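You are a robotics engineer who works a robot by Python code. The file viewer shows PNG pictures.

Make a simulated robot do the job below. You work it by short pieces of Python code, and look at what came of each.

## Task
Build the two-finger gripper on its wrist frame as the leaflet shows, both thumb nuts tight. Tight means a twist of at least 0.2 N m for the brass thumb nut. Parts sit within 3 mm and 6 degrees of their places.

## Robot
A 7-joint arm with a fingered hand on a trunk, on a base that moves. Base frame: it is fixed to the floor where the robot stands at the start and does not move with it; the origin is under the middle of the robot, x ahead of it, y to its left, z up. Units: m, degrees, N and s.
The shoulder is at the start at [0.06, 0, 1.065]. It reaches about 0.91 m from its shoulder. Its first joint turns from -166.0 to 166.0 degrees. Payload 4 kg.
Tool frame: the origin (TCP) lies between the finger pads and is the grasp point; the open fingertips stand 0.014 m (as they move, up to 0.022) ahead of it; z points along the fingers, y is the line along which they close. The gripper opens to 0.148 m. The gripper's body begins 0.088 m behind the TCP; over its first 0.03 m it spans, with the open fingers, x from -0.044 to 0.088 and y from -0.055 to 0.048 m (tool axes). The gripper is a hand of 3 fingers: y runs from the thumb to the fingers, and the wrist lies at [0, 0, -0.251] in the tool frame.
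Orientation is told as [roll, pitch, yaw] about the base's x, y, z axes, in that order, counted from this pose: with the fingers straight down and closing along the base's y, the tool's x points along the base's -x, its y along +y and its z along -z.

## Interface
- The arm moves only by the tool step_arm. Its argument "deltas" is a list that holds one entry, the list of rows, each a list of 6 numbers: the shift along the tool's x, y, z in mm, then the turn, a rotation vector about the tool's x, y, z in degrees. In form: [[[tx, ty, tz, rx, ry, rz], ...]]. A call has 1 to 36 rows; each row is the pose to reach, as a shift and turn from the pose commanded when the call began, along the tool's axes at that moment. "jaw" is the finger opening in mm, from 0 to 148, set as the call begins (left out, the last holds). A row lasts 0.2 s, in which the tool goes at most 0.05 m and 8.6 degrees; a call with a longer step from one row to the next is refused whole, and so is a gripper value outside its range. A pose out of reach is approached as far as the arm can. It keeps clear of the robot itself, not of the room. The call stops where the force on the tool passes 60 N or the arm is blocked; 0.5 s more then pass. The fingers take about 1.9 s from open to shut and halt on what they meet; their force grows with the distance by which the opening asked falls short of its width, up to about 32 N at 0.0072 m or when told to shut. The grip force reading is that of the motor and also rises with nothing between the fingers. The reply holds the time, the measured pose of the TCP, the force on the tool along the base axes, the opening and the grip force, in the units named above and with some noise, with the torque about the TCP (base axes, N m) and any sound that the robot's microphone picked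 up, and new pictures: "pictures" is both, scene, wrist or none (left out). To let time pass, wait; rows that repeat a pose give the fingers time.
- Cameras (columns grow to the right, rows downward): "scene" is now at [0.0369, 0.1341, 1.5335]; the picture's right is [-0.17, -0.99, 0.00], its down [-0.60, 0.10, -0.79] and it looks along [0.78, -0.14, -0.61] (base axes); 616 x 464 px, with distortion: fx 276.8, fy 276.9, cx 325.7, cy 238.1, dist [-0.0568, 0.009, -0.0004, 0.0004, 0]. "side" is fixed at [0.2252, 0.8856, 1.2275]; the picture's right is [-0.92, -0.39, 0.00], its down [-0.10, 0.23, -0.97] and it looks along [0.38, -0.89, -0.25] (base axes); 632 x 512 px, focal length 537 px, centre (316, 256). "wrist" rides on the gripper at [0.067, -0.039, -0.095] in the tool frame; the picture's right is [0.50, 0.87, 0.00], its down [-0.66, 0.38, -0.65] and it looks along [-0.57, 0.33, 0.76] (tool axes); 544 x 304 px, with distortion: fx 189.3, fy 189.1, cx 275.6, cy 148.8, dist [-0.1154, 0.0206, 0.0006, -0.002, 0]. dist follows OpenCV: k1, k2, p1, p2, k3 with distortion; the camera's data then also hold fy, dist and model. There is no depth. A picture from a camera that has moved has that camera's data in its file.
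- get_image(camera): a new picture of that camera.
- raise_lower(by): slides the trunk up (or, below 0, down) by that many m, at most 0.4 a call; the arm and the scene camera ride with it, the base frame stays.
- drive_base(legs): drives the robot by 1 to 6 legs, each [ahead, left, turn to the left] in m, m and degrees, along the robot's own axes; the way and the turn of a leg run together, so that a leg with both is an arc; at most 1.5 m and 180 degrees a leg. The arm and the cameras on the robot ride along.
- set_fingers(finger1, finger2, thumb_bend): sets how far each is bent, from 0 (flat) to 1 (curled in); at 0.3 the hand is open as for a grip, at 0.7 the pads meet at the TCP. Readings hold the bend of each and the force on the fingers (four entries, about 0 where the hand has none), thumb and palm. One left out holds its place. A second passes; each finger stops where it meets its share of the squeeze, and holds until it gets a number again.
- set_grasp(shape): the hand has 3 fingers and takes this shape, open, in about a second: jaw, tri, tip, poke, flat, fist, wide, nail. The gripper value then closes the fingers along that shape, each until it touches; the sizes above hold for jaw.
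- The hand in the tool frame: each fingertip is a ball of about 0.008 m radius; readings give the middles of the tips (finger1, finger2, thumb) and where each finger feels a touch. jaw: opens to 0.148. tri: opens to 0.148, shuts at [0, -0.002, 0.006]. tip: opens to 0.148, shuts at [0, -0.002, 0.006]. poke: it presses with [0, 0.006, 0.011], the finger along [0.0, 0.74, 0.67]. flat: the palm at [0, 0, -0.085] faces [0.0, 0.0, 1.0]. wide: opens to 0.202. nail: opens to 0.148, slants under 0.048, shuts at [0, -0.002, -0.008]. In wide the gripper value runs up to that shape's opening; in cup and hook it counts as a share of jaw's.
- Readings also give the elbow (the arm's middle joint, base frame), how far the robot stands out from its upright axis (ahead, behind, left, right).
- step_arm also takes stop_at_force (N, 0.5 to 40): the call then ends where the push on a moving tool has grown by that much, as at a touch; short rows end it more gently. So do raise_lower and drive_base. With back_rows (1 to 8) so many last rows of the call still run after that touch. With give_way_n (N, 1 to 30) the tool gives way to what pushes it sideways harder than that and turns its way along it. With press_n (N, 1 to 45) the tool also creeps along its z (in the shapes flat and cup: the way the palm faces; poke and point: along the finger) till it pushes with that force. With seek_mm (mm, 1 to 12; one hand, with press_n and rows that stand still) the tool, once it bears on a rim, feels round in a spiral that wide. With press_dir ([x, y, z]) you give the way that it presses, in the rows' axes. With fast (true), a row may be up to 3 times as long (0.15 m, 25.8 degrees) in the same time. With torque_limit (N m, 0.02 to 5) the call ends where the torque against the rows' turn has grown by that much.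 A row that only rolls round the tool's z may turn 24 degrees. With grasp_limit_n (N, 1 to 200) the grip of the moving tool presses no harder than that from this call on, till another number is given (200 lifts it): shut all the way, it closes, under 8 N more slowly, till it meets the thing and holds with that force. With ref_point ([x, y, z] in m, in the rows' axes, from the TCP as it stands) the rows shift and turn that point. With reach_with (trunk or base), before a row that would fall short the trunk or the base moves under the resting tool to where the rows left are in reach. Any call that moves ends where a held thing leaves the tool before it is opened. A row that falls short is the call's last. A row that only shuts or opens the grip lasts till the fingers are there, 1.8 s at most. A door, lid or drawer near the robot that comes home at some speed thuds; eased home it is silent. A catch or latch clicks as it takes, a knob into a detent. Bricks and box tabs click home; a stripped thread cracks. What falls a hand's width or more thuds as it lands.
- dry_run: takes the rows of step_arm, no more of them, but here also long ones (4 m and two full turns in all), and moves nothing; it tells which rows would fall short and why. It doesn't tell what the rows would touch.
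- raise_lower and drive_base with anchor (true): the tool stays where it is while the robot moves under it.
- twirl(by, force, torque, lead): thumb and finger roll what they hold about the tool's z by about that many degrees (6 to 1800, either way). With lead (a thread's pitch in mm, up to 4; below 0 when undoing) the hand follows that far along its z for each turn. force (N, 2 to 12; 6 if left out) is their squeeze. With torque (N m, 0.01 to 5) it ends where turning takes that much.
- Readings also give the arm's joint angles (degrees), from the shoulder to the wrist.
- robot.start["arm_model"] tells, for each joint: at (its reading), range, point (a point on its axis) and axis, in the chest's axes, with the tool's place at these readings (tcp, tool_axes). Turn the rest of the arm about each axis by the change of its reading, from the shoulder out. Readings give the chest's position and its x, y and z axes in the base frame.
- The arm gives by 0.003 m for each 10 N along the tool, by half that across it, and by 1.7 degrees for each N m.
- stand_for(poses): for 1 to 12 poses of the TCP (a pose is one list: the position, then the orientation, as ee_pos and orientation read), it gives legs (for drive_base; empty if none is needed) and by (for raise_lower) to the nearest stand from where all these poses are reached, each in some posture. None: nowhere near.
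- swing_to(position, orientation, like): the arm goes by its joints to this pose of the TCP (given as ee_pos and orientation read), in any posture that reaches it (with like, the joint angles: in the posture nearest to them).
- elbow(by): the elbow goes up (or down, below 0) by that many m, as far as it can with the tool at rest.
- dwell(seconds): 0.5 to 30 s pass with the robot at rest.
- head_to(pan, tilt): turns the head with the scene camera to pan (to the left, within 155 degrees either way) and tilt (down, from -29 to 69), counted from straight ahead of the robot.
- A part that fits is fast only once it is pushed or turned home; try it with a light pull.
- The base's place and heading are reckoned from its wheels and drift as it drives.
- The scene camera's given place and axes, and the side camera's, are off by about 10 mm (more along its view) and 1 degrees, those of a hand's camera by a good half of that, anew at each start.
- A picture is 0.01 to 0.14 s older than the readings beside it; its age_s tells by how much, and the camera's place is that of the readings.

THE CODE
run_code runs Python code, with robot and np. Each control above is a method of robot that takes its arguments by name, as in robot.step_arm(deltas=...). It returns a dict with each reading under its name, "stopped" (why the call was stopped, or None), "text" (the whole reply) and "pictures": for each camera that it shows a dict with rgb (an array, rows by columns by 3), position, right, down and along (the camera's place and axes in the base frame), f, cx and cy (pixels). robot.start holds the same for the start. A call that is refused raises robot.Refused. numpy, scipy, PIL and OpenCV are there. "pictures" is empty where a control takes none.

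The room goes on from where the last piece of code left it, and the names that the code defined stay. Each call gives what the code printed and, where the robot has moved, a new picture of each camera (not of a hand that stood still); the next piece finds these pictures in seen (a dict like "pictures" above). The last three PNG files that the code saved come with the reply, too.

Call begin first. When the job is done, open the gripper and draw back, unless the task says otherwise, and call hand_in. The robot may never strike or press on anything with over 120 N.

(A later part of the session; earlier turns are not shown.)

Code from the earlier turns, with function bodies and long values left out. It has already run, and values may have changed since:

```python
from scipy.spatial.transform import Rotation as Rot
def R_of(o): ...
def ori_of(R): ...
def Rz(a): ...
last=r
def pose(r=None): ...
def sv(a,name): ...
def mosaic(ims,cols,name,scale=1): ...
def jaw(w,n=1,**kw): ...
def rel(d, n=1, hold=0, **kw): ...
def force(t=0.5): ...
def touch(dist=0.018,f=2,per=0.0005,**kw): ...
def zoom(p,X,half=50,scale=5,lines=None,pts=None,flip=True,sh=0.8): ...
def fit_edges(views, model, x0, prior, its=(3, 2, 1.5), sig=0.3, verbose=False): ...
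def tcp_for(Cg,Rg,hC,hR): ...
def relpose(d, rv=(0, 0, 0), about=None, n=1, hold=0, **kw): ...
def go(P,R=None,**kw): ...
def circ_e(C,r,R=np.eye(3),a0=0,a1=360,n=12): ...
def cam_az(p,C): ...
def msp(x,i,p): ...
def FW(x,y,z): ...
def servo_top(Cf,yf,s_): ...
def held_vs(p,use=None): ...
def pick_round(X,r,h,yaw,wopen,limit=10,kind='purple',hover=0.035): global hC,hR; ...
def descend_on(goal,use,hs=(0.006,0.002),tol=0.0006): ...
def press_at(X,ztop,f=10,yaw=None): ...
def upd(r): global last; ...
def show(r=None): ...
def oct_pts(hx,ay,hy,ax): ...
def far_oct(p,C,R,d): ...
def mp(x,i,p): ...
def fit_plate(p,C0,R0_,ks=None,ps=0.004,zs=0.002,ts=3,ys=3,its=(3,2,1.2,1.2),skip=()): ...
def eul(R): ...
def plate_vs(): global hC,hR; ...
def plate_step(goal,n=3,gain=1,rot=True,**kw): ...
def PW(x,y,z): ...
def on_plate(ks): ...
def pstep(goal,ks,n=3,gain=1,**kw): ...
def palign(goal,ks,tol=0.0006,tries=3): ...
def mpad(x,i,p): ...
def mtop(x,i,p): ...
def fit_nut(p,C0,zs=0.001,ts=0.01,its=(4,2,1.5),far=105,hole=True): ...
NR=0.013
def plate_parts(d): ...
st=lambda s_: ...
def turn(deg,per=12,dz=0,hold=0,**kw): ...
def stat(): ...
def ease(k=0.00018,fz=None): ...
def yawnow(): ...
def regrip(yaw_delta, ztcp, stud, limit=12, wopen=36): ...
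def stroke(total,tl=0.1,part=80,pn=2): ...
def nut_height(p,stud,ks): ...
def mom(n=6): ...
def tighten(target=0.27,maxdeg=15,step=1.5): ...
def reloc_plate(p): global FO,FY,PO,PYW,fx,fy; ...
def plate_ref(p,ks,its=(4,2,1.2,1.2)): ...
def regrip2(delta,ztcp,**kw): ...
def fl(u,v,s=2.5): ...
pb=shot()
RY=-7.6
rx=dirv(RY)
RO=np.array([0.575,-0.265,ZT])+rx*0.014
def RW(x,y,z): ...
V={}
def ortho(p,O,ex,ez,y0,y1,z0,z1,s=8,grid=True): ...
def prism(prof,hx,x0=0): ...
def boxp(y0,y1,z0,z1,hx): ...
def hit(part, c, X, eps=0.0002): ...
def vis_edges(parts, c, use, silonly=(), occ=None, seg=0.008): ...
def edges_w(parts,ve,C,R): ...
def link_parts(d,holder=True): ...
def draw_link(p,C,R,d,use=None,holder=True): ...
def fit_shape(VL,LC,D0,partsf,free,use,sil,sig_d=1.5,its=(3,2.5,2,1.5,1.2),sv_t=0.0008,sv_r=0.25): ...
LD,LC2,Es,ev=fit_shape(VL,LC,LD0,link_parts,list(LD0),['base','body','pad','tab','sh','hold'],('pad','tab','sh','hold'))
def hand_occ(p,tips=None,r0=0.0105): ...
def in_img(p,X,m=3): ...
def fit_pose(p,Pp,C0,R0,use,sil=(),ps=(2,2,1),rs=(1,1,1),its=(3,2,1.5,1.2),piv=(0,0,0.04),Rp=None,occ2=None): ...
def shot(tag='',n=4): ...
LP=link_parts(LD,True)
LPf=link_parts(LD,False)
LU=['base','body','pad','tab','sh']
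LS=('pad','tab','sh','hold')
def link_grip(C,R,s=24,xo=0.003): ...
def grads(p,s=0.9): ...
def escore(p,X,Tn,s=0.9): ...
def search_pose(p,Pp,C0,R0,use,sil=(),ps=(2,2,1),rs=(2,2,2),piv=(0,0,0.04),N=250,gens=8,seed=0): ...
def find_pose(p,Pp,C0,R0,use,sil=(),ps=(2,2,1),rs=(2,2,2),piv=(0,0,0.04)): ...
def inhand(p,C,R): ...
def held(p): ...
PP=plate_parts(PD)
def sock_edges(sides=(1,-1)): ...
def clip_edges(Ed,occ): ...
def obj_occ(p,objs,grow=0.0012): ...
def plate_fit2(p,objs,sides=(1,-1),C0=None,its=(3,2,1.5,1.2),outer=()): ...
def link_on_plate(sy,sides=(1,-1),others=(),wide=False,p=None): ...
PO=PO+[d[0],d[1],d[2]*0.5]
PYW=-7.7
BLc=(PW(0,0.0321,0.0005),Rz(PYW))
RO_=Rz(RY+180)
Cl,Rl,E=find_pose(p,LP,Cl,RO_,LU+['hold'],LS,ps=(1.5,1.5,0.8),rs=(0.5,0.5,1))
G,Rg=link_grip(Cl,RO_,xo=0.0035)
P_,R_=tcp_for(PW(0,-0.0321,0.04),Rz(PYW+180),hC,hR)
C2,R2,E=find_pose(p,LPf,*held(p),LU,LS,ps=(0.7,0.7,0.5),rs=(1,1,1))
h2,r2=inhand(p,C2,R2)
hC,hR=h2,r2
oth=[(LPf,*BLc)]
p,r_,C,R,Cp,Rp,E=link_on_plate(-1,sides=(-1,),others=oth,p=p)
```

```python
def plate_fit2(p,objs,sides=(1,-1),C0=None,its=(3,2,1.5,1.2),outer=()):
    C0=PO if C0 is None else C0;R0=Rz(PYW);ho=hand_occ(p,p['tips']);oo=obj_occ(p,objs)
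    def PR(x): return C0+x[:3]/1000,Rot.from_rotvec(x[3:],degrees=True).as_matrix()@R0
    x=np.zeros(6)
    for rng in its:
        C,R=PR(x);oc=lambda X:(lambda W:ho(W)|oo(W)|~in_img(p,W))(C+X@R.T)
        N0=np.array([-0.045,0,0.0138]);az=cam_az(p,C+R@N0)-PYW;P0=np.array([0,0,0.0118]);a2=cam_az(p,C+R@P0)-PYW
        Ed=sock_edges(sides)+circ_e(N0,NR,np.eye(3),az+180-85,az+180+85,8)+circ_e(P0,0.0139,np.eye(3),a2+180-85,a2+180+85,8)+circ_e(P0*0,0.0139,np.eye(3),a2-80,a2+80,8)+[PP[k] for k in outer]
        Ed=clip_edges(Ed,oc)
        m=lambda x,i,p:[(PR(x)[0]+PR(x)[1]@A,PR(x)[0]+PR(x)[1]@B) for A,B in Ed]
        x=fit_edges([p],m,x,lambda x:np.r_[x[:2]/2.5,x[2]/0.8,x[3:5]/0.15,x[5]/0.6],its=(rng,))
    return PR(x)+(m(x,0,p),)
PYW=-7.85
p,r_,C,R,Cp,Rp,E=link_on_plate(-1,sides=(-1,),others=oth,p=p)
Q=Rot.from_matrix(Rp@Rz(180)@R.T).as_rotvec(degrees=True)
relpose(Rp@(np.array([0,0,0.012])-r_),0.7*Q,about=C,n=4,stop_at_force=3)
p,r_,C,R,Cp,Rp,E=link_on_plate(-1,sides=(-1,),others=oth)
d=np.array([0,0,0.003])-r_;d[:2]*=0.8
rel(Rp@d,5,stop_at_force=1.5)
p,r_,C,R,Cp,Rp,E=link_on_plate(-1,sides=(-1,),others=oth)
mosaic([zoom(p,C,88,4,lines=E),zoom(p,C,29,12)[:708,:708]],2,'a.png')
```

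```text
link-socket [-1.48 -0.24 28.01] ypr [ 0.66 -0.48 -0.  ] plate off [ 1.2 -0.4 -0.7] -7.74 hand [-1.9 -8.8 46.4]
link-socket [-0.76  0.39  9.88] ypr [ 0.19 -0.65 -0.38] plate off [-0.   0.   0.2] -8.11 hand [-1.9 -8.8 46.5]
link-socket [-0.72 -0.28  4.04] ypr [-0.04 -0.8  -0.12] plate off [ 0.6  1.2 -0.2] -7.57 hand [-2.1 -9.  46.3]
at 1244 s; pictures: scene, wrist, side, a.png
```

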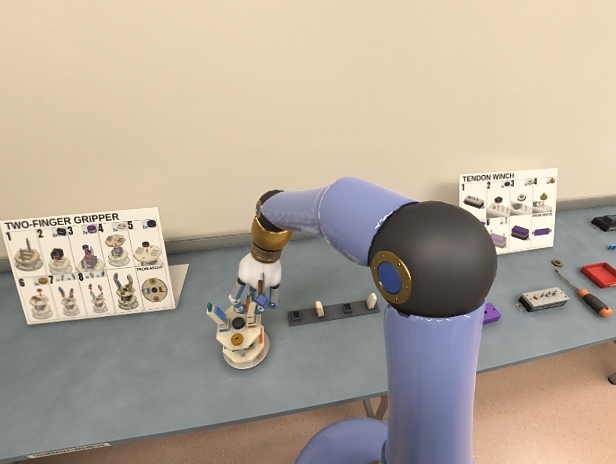

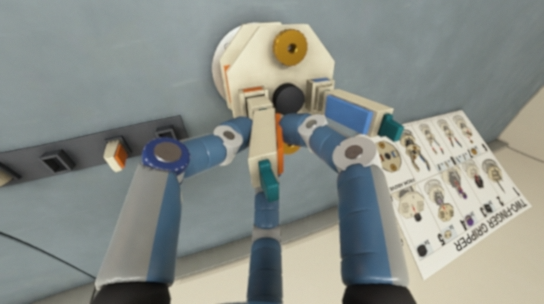

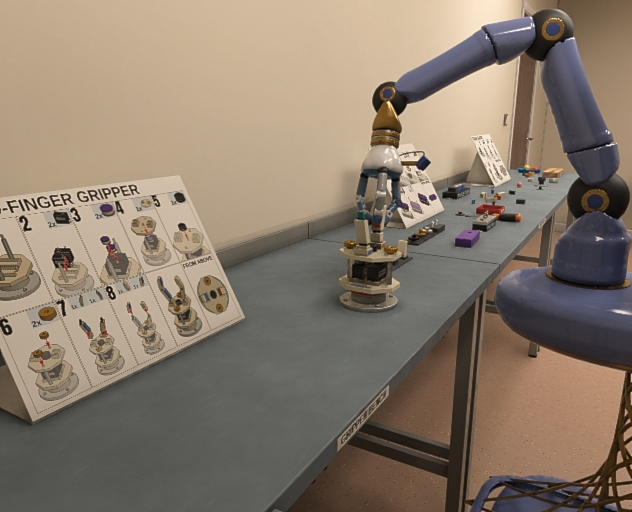

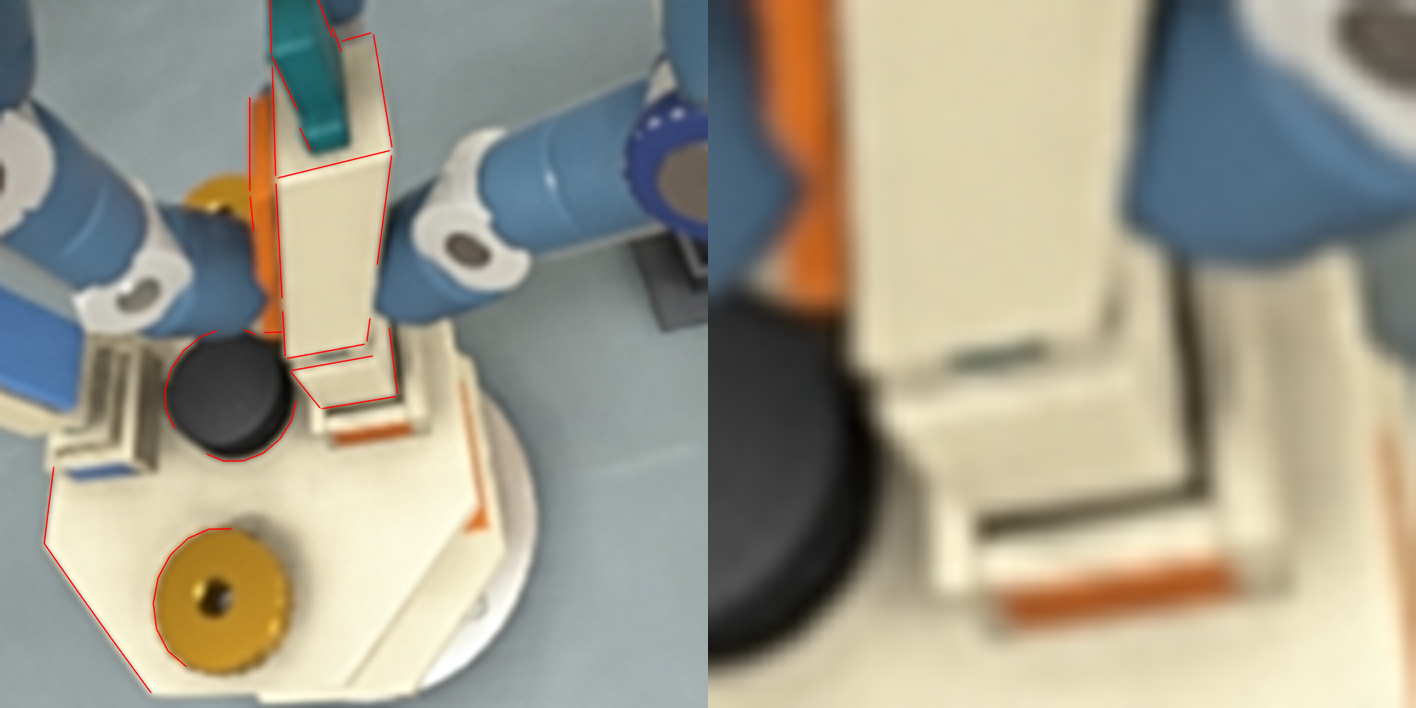

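```python
rel(Rz(PYW)@[0.0002,-0.0006,-0.002],2,stop_at_force=1.5)
p,r_,C,R,Cp,Rp,E=link_on_plate(-1,sides=(-1,),others=oth);im0=zoom(p,C,29,12)[:708,:708]
z0=pose()[0][2]
touch(0.007,1.8,per=0.0003);show();print('dz',pose()[0][2]-z0,force())
p,r_,C,R,Cp,Rp,E=link_on_plate(-1,sides=(-1,),others=oth)
mosaic([im0,zoom(p,C,29,12)[:708,:708]],2,'a.png')
```

```text
link-socket [-0.55  0.16  2.1 ] ypr [ 0.32 -0.7  -0.22] plate off [0.9 0.2 0.5] -7.64 hand [-2.1 -9.  46.4]
t 1250.0 pos [0.5372, -0.158, 1.0117] ori [15.0, 12.7, -37.1] F [-0.2, -0.6, -0.3] M [0.0, -0.03, 0.0] w 0.0147 gf 14.6 stop 
dz -0.009500000000000064 [0.15 0.29 0.06]
link-socket [-0.83 -0.65 -6.85] ypr [-0.16 -1.2  -0.45] plate off [0.9 0.8 0. ] -7.48 hand [-1.7 -9.5 46.3]
at 1251 s; pictures: scene, wrist, side, a.png
```

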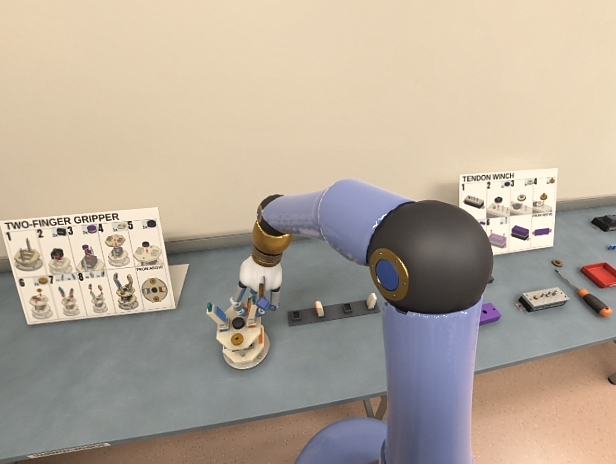

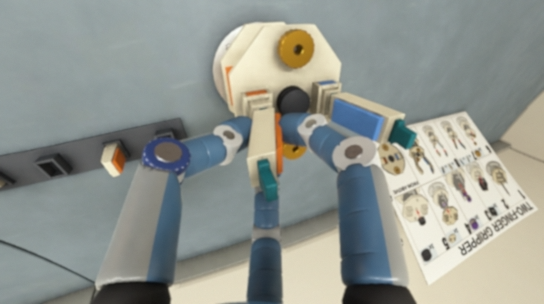

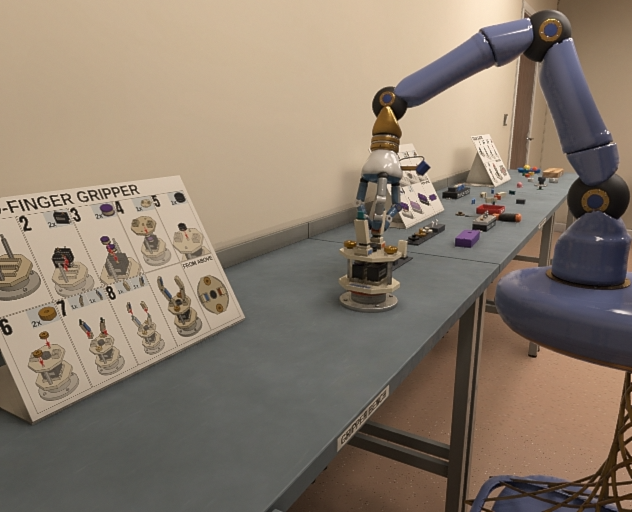

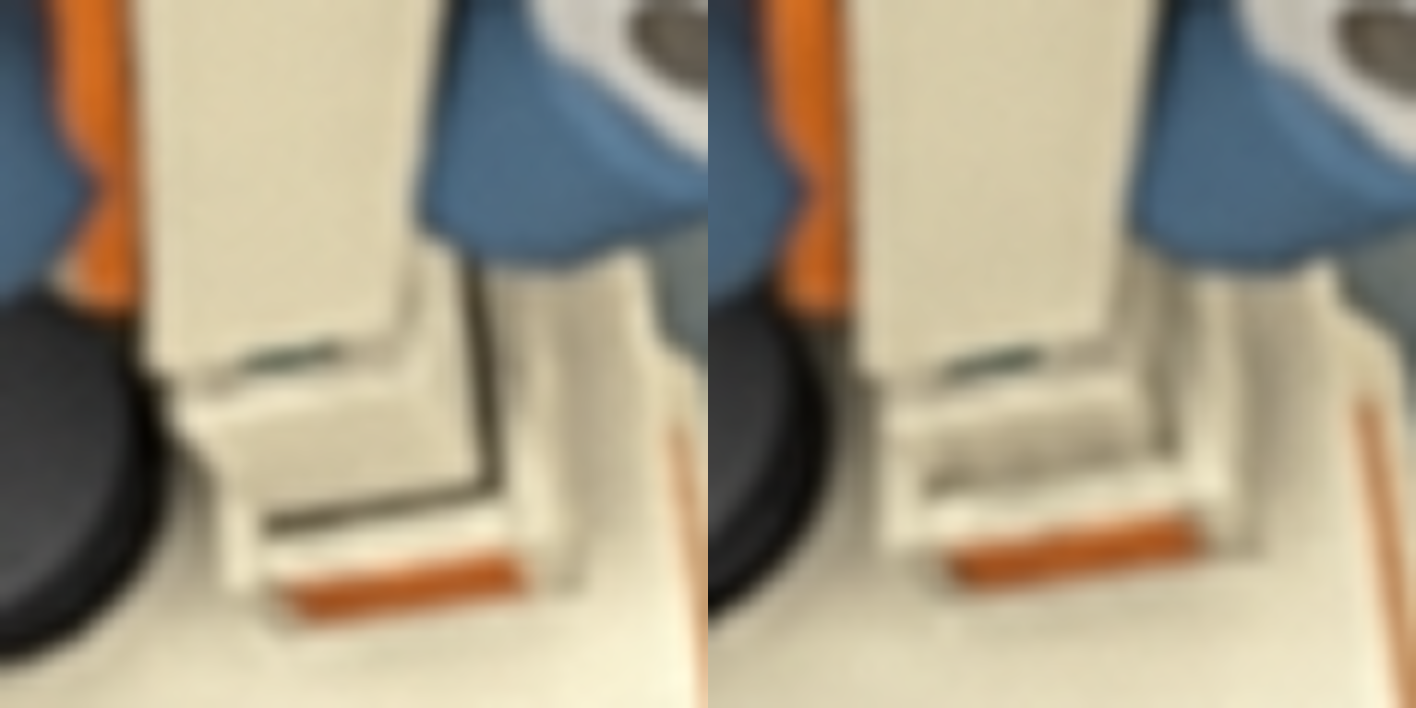

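```python
z0=pose()[0][2]
touch(0.010,5,per=0.0004);show();print('dz',pose()[0][2]-z0,force(),last['finger forces'])
p,r_,C,R,Cp,Rp,E=link_on_plate(-1,sides=(-1,),others=oth)
mosaic([zoom(p,C,88,4,lines=E),zoom(p,C,29,12)[:708,:708]],2,'a.png')
```

```text
!! 1254.3 heard: snap
t 1254.3 pos [0.5358, -0.1576, 1.0088] ori [15.0, 12.7, -37.1] F [-3.6, 0.7, 0.5] M [-0.01, 0.0, -0.05] w 0.0151 gf 13.8 stop stopped in row 16: the force on the tool changed by as much as was ask
dz -0.0030000000000001137 [-2.21  1.72  1.13] [16.5, 4.8, 0.0, 0.0, 15.2, 0.1]
link-socket [ -0.62  -1.35 -11.71] ypr [-0.35  0.04  0.45] plate off [0. 1. 2.] -7.3 hand [-2.9 -9.4 46. ]
at 1255 s; pictures: scene, wrist, side, a.png
```

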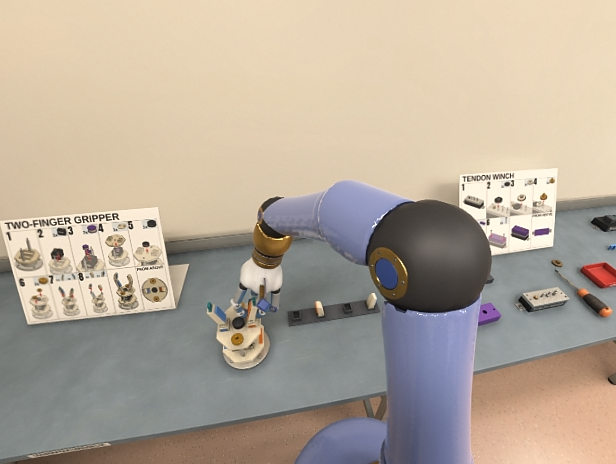

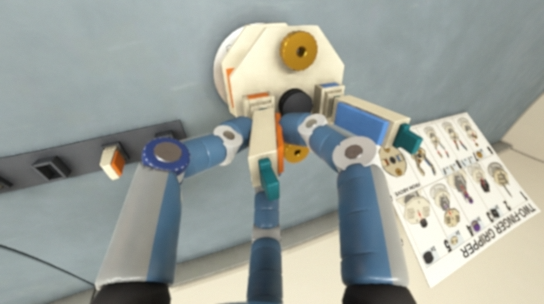

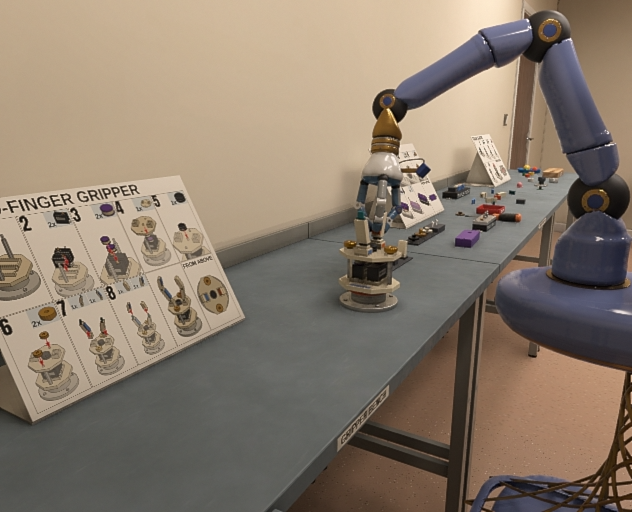

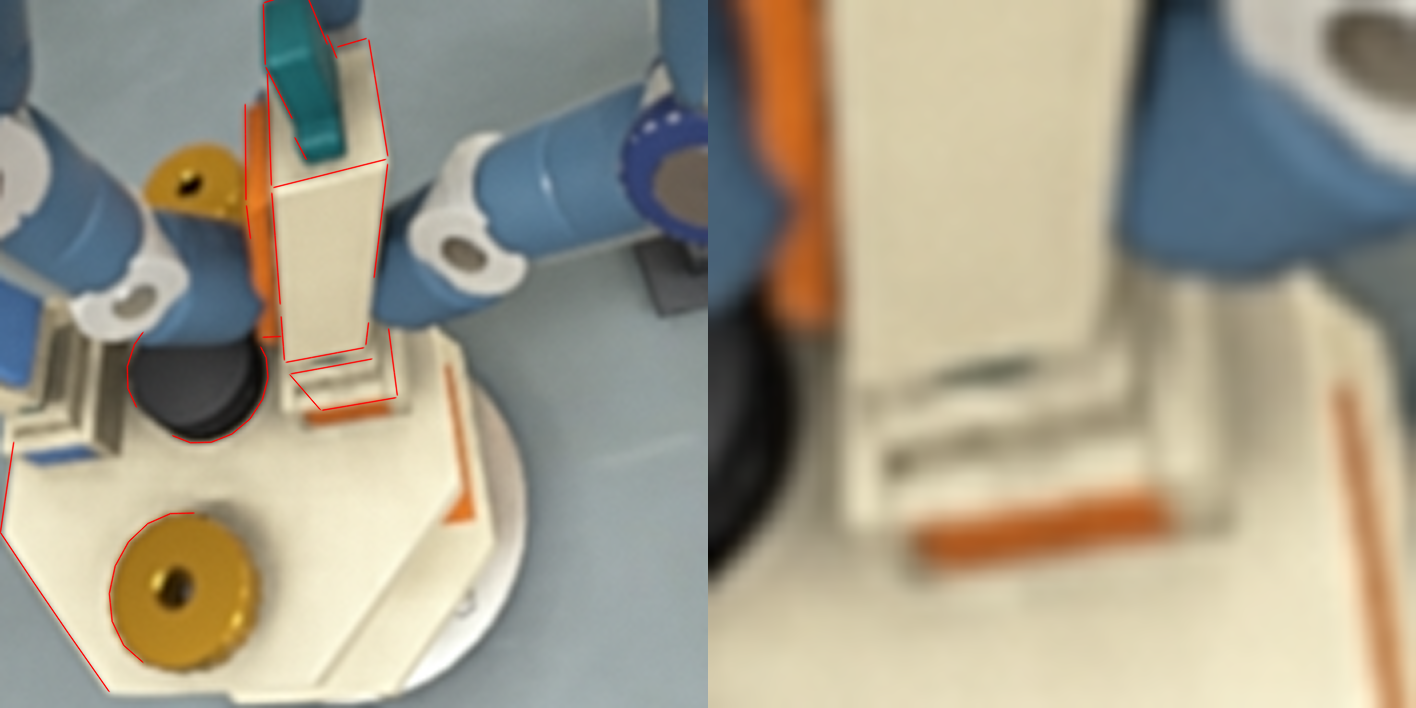

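```python
ease(fz=0);rel([0,0,0.0016],3,stop_at_force=6);print('pull',force())
ease(fz=0)
jaw(48,1)
P,R=pose();go(P-R[:,2]*0.09,R,step=0.012,stop_at_force=4)
p=shot();OLc=(PW(0,-0.0321,0.0005),Rz(PYW+180));C,R,E=find_pose(p,LPf,*OLc,LU[1:],LS,ps=(1.5,1.5,1),rs=(0.5,0.5,0.5));print(Rz(PYW).T@(C-PO),eul(R))
sv(zoom(p,C+[0,0,0.04],80,4,lines=E),'b.png')
# fingertip model: y+ is the way the pad faces
TD0=dict(bx=10.9,by=8,bh=12,cx=10.9,yi=11.0,yo=-2.0,zk=40,yt=4.0,zt=46,yb=-8,yb2=7.0,pt=3,p0=4.5,p1=33,px=9,hh=4,hx=14.3,hy=11.6)
def tip_parts(d,holder=True):
    A=np.array([d['yb2'],d['bh']]);B=np.array([d['yi'],d['zt']]);u=(B-A)/np.linalg.norm(B-A);n=np.array([u[1],-u[0]])
    P={'base':boxp(-d['by'],d['by'],0,d['bh'],d['bx']),
       'body':prism([(d['yb'],d['bh']),A,B,(d['yt'],d['zt']+d.get('dzt',0)),(d['yo'],d['zk'])],d['cx']),
       'pad':prism([A+u*d['p0'],A+u*d['p1'],A+u*d['p1']+n*d['pt'],A+u*d['p0']+n*d['pt']],d['px'])}
    if holder: P['hold']=boxp(-d['hy'],d['hy'],0,d['hh'],d['hx'])
    return P
TD0['dzt']=0.5
TC={'ot':(RW(0,-0.0708,0.003),Rz(RY)),'bt':(RW(0,-0.2207,0.003),Rz(RY+180))}
VT=[('ot',V['ot']),('ot',V['bl']),('ot',V['r2']),('ot',V['l1']),('bt',V['bt']),('bt',V['r1']),('bt',pb),('ot',pb)]
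def draw(p,Pp,C,R,use=None,sil=()): return edges_w(Pp,vis_edges(Pp,R.T@(p['position']-C),use or list(Pp),sil),C,R)
ims=[zoom(p,TC[k][0]+[0,0,0.025],39,5,lines=draw(p,tip_parts(TD0),*TC[k])) for k,p in VT]
mosaic(ims,4,'a.png')
```

```text
pull [-1.02 -0.38 -4.8 ]
[ 0.0004 -0.0321  0.0006] [172.48   0.06  -0.15]
at 1264 s; pictures: scene, wrist, side, b.png, a.png
```

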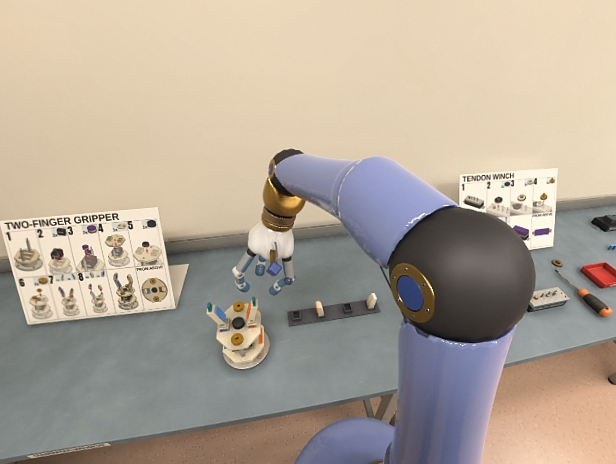

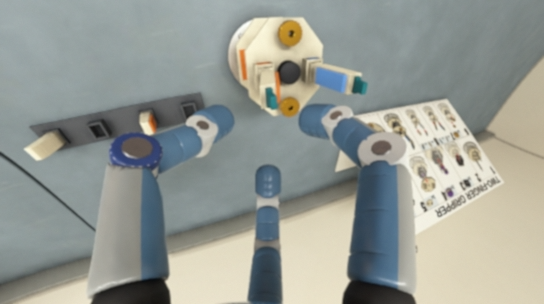

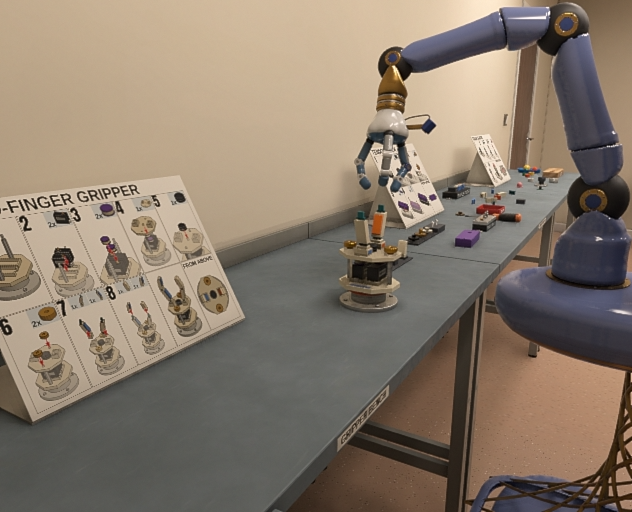

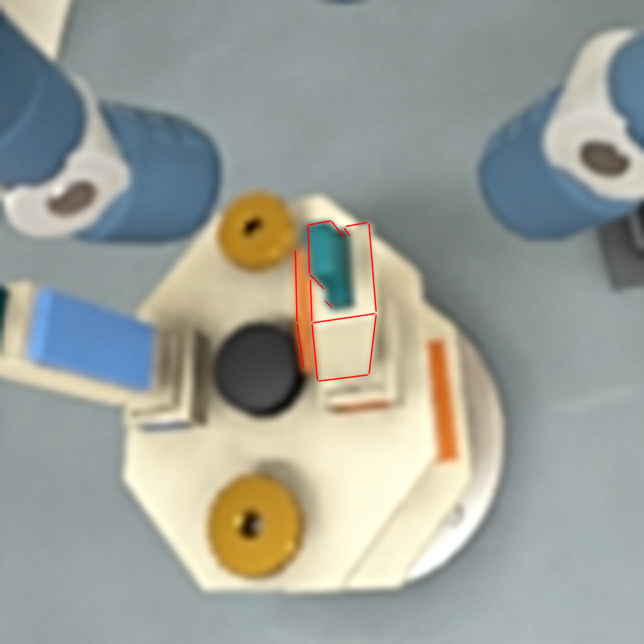

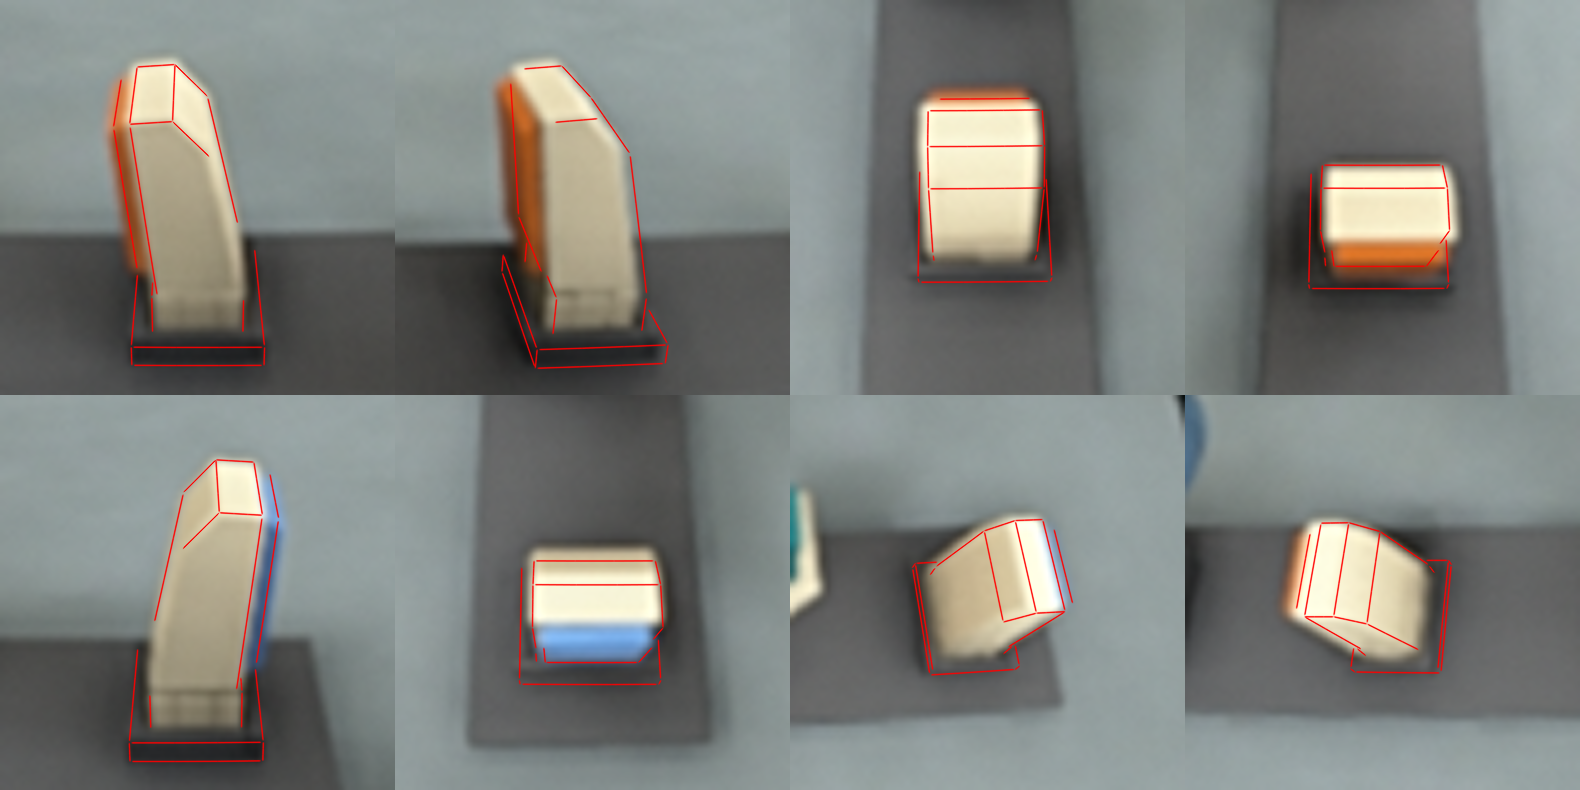

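```python
TD0.update(yi=11.8,pt=3.2,hh=5,yb2=7.8,yb=-7.8)
VT2=[VT[i] for i in(0,1,2,3,4,5,6,7)]
TD,TC2,Es,ev=fit_shape(VT2,TC,TD0,tip_parts,[k for k in TD0 if k not in('bh',)],['base','body','pad','hold'],('pad','hold','base'),its=(3,2.5,2,1.5,1.2))
print({k:round(float(v),2) for k,v in TD.items()})
for k,(C,R) in TC2.items(): print(k,Rz(RY).T@(C-RO),eul(R))
print(np.round(ev,2))
ims=[zoom(p,TC[k][0]+[0,0,0.025],39,5,lines=E) for (k,p),E in zip(VT2,Es)]
mosaic(ims,4,'a.png')
```

```text
{'bx': 9.09, 'by': 7.87, 'bh': 12.0, 'cx': 11.05, 'yi': 11.64, 'yo': -1.51, 'zk': 42.52, 'yt': 3.73, 'zt': 48.04, 'yb': -8.36, 'yb2': 7.47, 'pt': 3.04, 'p0': 5.07, 'p1': 27.57, 'px': 10.03, 'hh': 3.67, 'hx': 11.74, 'hy': 12.19, 'dzt': 0.08}
ot [-0.0012 -0.0702  0.003 ] [-7.63 -0.18 -0.44]
bt [-0.0001 -0.2193  0.003 ] [173.11   1.45  -0.03]
[[ 0.02 -0.39 -0.76  0.16 -0.01 -0.26]
 [-1.58  0.35 -0.05  0.38 -0.22  0.23]
 [-0.14 -0.24  0.02 -0.1  -0.02 -0.02]
 [ 0.76  0.51 -2.6  -0.57  0.19  0.01]
 [-0.63 -0.71 -1.   -0.03  0.22 -0.12]
 [ 0.58  0.78 -0.92 -0.16 -0.08 -0.01]
 [ 0.03  0.06  0.6   0.19 -0.23 -0.01]
 [ 0.21 -0.13  0.6   0.05 -0.02 -0.08]]
at 1264 s; pictures: a.png
```

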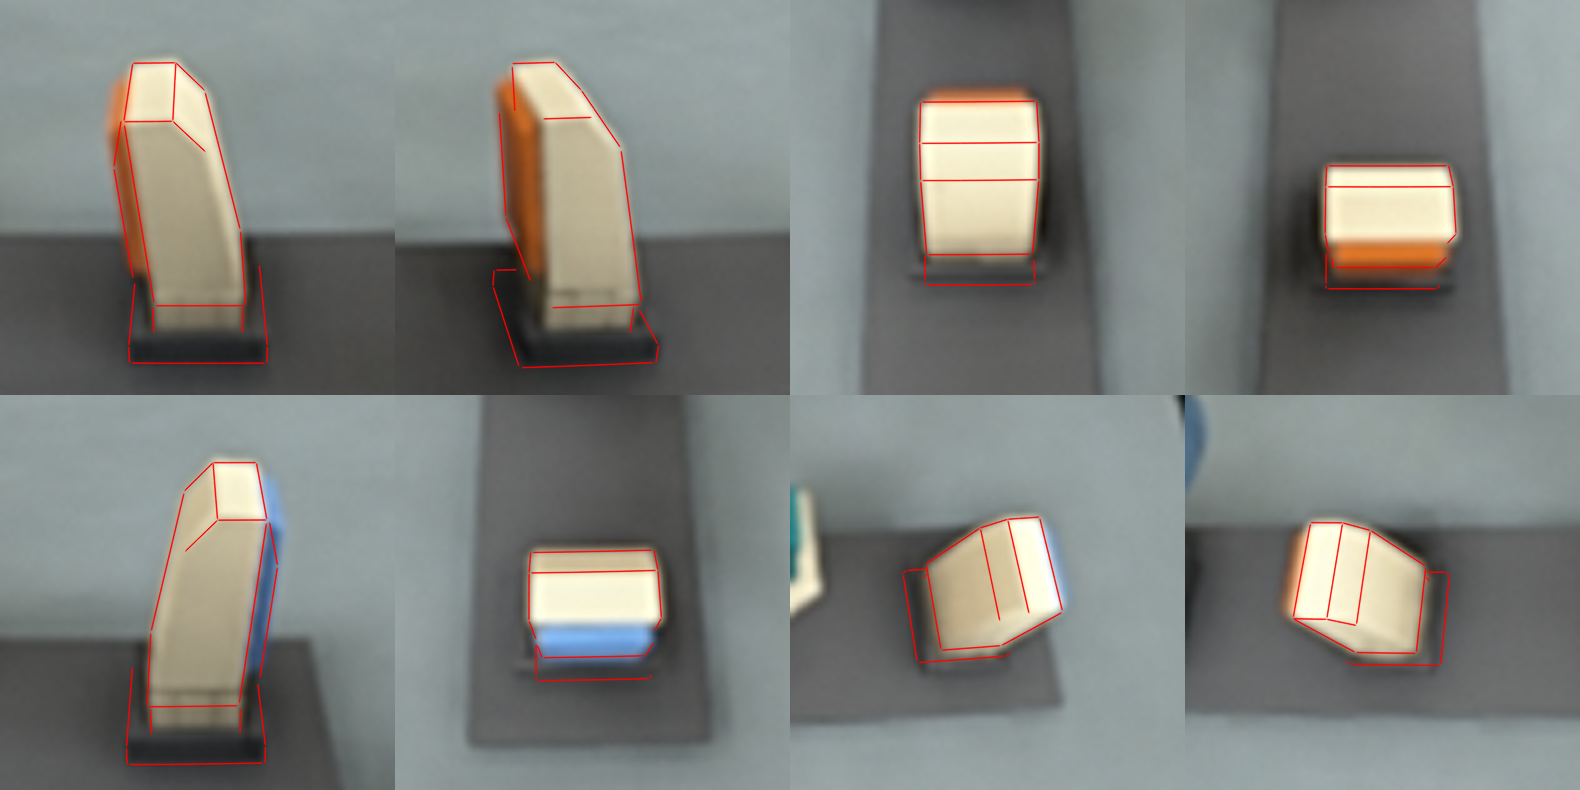

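```python
TD1=dict(TD);TD1.update(bx=10.95,cx=10.95,hx=14.3,hy=11.6,hh=5,px=9,p0=3,p1=31.5,bh=14,yb=-7.9,yb2=7.8,by=7.9,pt=3.1,dzt=0.3)
TC={k:(v[0],Rz(RY+(0 if k=='ot' else 180))) for k,v in TC2.items()}
TD,TC2,Es,ev=fit_shape(VT2,TC,TD1,tip_parts,['bh','yi','yo','zk','yt','zt','pt','p0','p1','hh','dzt','by','yb','yb2'],['base','body','pad','hold'],('pad','hold','base'),sig_d=0.8,its=(2,1.5,1.2,1.2))
print({k:round(float(v),2) for k,v in TD.items()})
for k,(C,R) in TC2.items(): print(k,Rz(RY).T@(C-RO),eul(R))
print(np.round(ev,2))
ims=[zoom(p,TC[k][0]+[0,0,0.025],39,5,lines=E) for (k,p),E in zip(VT2,Es)]
mosaic(ims,4,'a.png')
```

```text
{'bx': 10.95, 'by': 7.82, 'bh': 13.21, 'cx': 10.95, 'yi': 11.51, 'yo': -2.03, 'zk': 40.59, 'yt': 3.65, 'zt': 46.34, 'yb': -7.78, 'yb2': 7.86, 'pt': 3.29, 'p0': 3.27, 'p1': 27.88, 'px': 9.0, 'hh': 3.15, 'hx': 14.3, 'hy': 11.6, 'dzt': -0.01}
ot [-0.0009 -0.0697  0.003 ] [-7.41 -0.31  0.07]
bt [-0.     -0.2198  0.003 ] [172.79   0.7    0.1 ]
[[-0.28 -0.18  0.21 -0.42 -0.2  -0.04]
 [-0.22  0.35  0.17  0.04 -0.31  0.1 ]
 [ 0.2  -0.42  0.13  0.11  0.14 -0.04]
 [ 0.58 -0.06  1.06  0.06  0.09  0.02]
 [-0.54 -0.66 -0.2   0.16 -0.06 -0.17]
 [-0.06  0.67  0.66 -0.04 -0.09 -0.  ]
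 [ 0.65 -0.03 -0.15  0.01 -0.03  0.12]
 [-0.17  0.34  1.36  0.04 -0.22  0.05]]
at 1264 s; pictures: a.png
```

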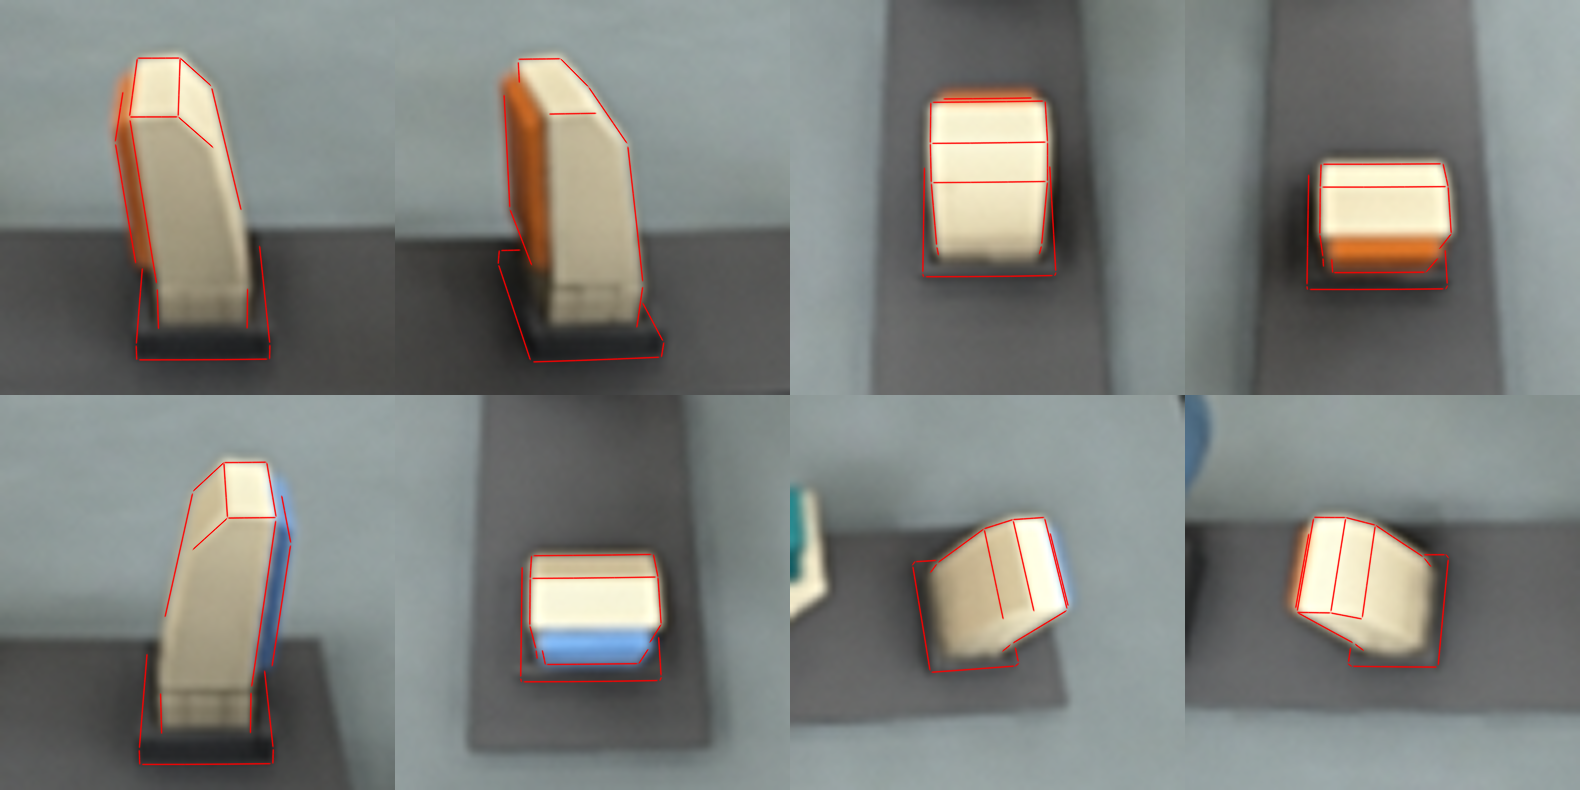

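```python
TD['p1']=31.5
TP=tip_parts(TD,True);TPf=tip_parts(TD,False);TU=['base','body','pad'];TS=('pad','hold')
def tip_grip(C,R,xo=0.0035):
    a=np.radians(9);u=np.array([0,np.sin(a),np.cos(a)])
    G=C+R@np.array([0,4.55,31])/1000
    ex=R[:,0]*np.sign(R[:,0]@rx);ez=R@u;ey=np.cross(ez,ex)
    return G+ex*xo,np.c_[ex,ey,ez]@R_of([0,0,-30])
Ct,Rt0=TC2['bt'][0],Rz(RY+180)
G,Rg=tip_grip(Ct,Rt0);print(G,ori_of(Rg))
P,R=pose();go([G[0],G[1],P[2]-0.02],Rg)
go(G-Rg[:,2]*0.045,Rg);print(last['elbow'],last['joint angles'])
p=shot();Ct,Rl,E=find_pose(p,TP,Ct,Rt0,TU+['hold'],TS,ps=(2,2,0.8),rs=(0.5,0.5,1),piv=(0,0,0.025));print(Rz(RY).T@(Ct-RO),eul(Rl))
G,Rg=tip_grip(Ct,Rt0)
go(G-Rg[:,2]*0.015,Rg,step=0.008,stop_at_force=3)
p=shot();Ct,Rl,E=find_pose(p,TP,Ct,Rt0,TU+['hold'],TS,ps=(1.5,1.5,0.8),rs=(0.5,0.5,1),piv=(0,0,0.025));print(Rz(RY).T@(Ct-RO),eul(Rl))
G,Rg=tip_grip(Ct,Rt0)
go(G,Rg,step=0.005,stop_at_force=3);jaw(37,1)
p=shot();Ct,Rl,E=find_pose(p,TP,Ct,Rt0,TU+['hold'],TS,ps=(1.5,1.5,0.8),rs=(0.5,0.5,1),piv=(0,0,0.025));print(Rz(RY).T@(Ct-RO),eul(Rl))
G,Rg=tip_grip(Ct,Rt0);print('off',Rz(RY).T@(G-p['tcp'][0])*1000);show()
sv(zoom(p,Ct+[0,0,0.03],60,6,lines=E),'a.png')
```

```text
[ 0.5626 -0.4897  0.8845] [  7.8102   4.4861 -37.2936]
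[0.3002, -0.4255, 1.3369] [24.4, 31.6, 8.7, 95.2, 4.6, 56.6, -80.5]
[-0.0009 -0.2201  0.0033] [172.96   0.04   0.34]
[-0.0002 -0.2197  0.0045] [172.67   0.04  -0.09]
[-0.0002 -0.2196  0.0042] [172.06   0.21   0.1 ]
off [-0.6759  0.3566 -0.3565]
t 1272.0 pos [0.5631, -0.4899, 0.8861] ori [7.6, 4.5, -37.2] F [0.2, 0.12, -0.21] M [-0.01, 0.01, -0.01] w 0.0365 gf 0.0 stop
at 1272 s; pictures: scene, wrist, side, a.png
```

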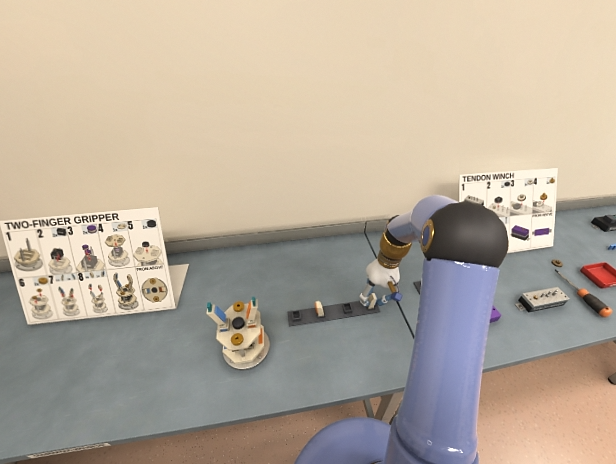

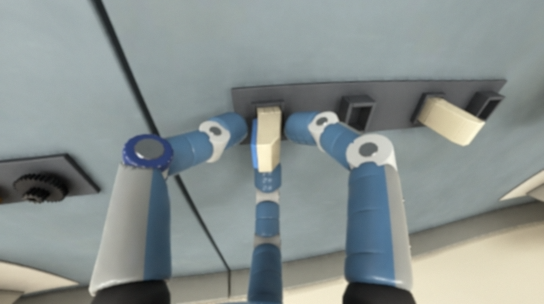

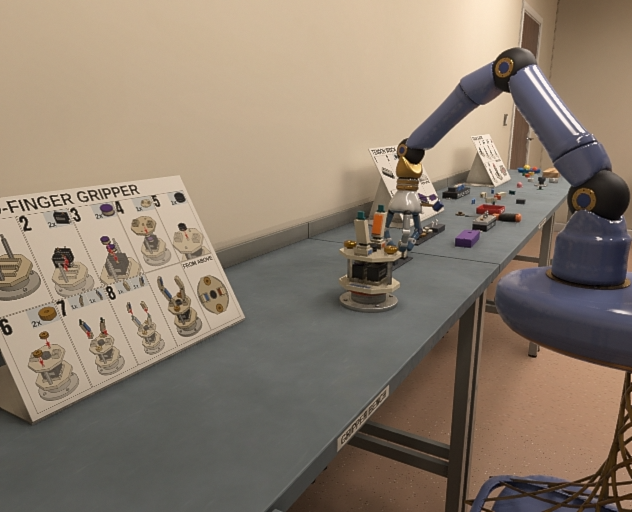

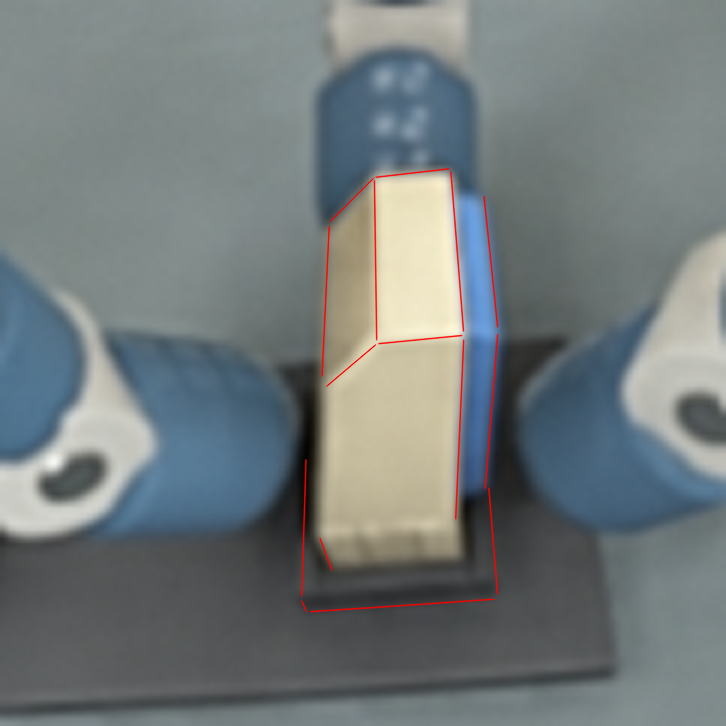

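```python
jaw(0,2,grasp_limit_n=14);show();print(last['finger forces'],last['touch'])
print(ease(fz=0))
rel([0,0,0.006],4,stop_at_force=6);show()
rel([0,0,0.018],4,stop_at_force=6);show()
p=shot();P,R=p['tcp'];C2,R2,E=find_pose(p,TPf,Ct+[0,0,0.024],Rt0,TU,TS,ps=(2,2,1),rs=(2.5,2.5,3),piv=(0,0,0.025));print(Rz(RY).T@(C2-RO),eul(R2))
print(last['finger forces'],last['touch'])
hC,hR=inhand(p,C2,R2);print(hC*1000)
mosaic([zoom(p,C2+[0,0,0.025],43,8,lines=E),zoom(p,C2+[0,0,0.025],43,8)],2,'a.png')
```

```text
t 1273.5 pos [0.5629, -0.49, 0.8861] ori [7.6, 4.5, -37.2] F [-0.05, -0.14, 0.2] M [-0.02, 0.0, 0.02] w 0.0146 gf 10.1 stop 
[9.3, 6.8, 0.0, 0.1, 10.0, 0.0] [[0.0109, 0.0051, 0.0057], [-0.0068, 0.0032, 0.0056], [0.0035, -0.0103, 0.0056]]
[-0.64 -0.14  0.25]
t 1275.3 pos [0.5632, -0.4908, 0.8917] ori [8.0, 4.7, -37.2] F [-1.0, -0.7, -0.9] M [0.06, 0.01, 0.03] w 0.0141 gf 11.5 stop 
t 1276.6 pos [0.5625, -0.4892, 0.9092] ori [8.0, 4.7, -37.2] F [0.2, -0.4, 0.2] M [-0.02, 0.0, -0.01] w 0.0141 gf 14.0 stop 
[ 0.0007 -0.2182  0.0276] [172.39   6.24  -0.12]
[14.6, 8.2, 0.0, 0.0, 14.8, 0.1] [[0.0116, 0.0046, 0.0067], [-0.0045, 0.0031, 0.0053], [0.0027, -0.0114, 0.0056]]
[ 2.4711 -0.7835 31.6079]
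at 1277 s; pictures: scene, wrist, side, a.png
```

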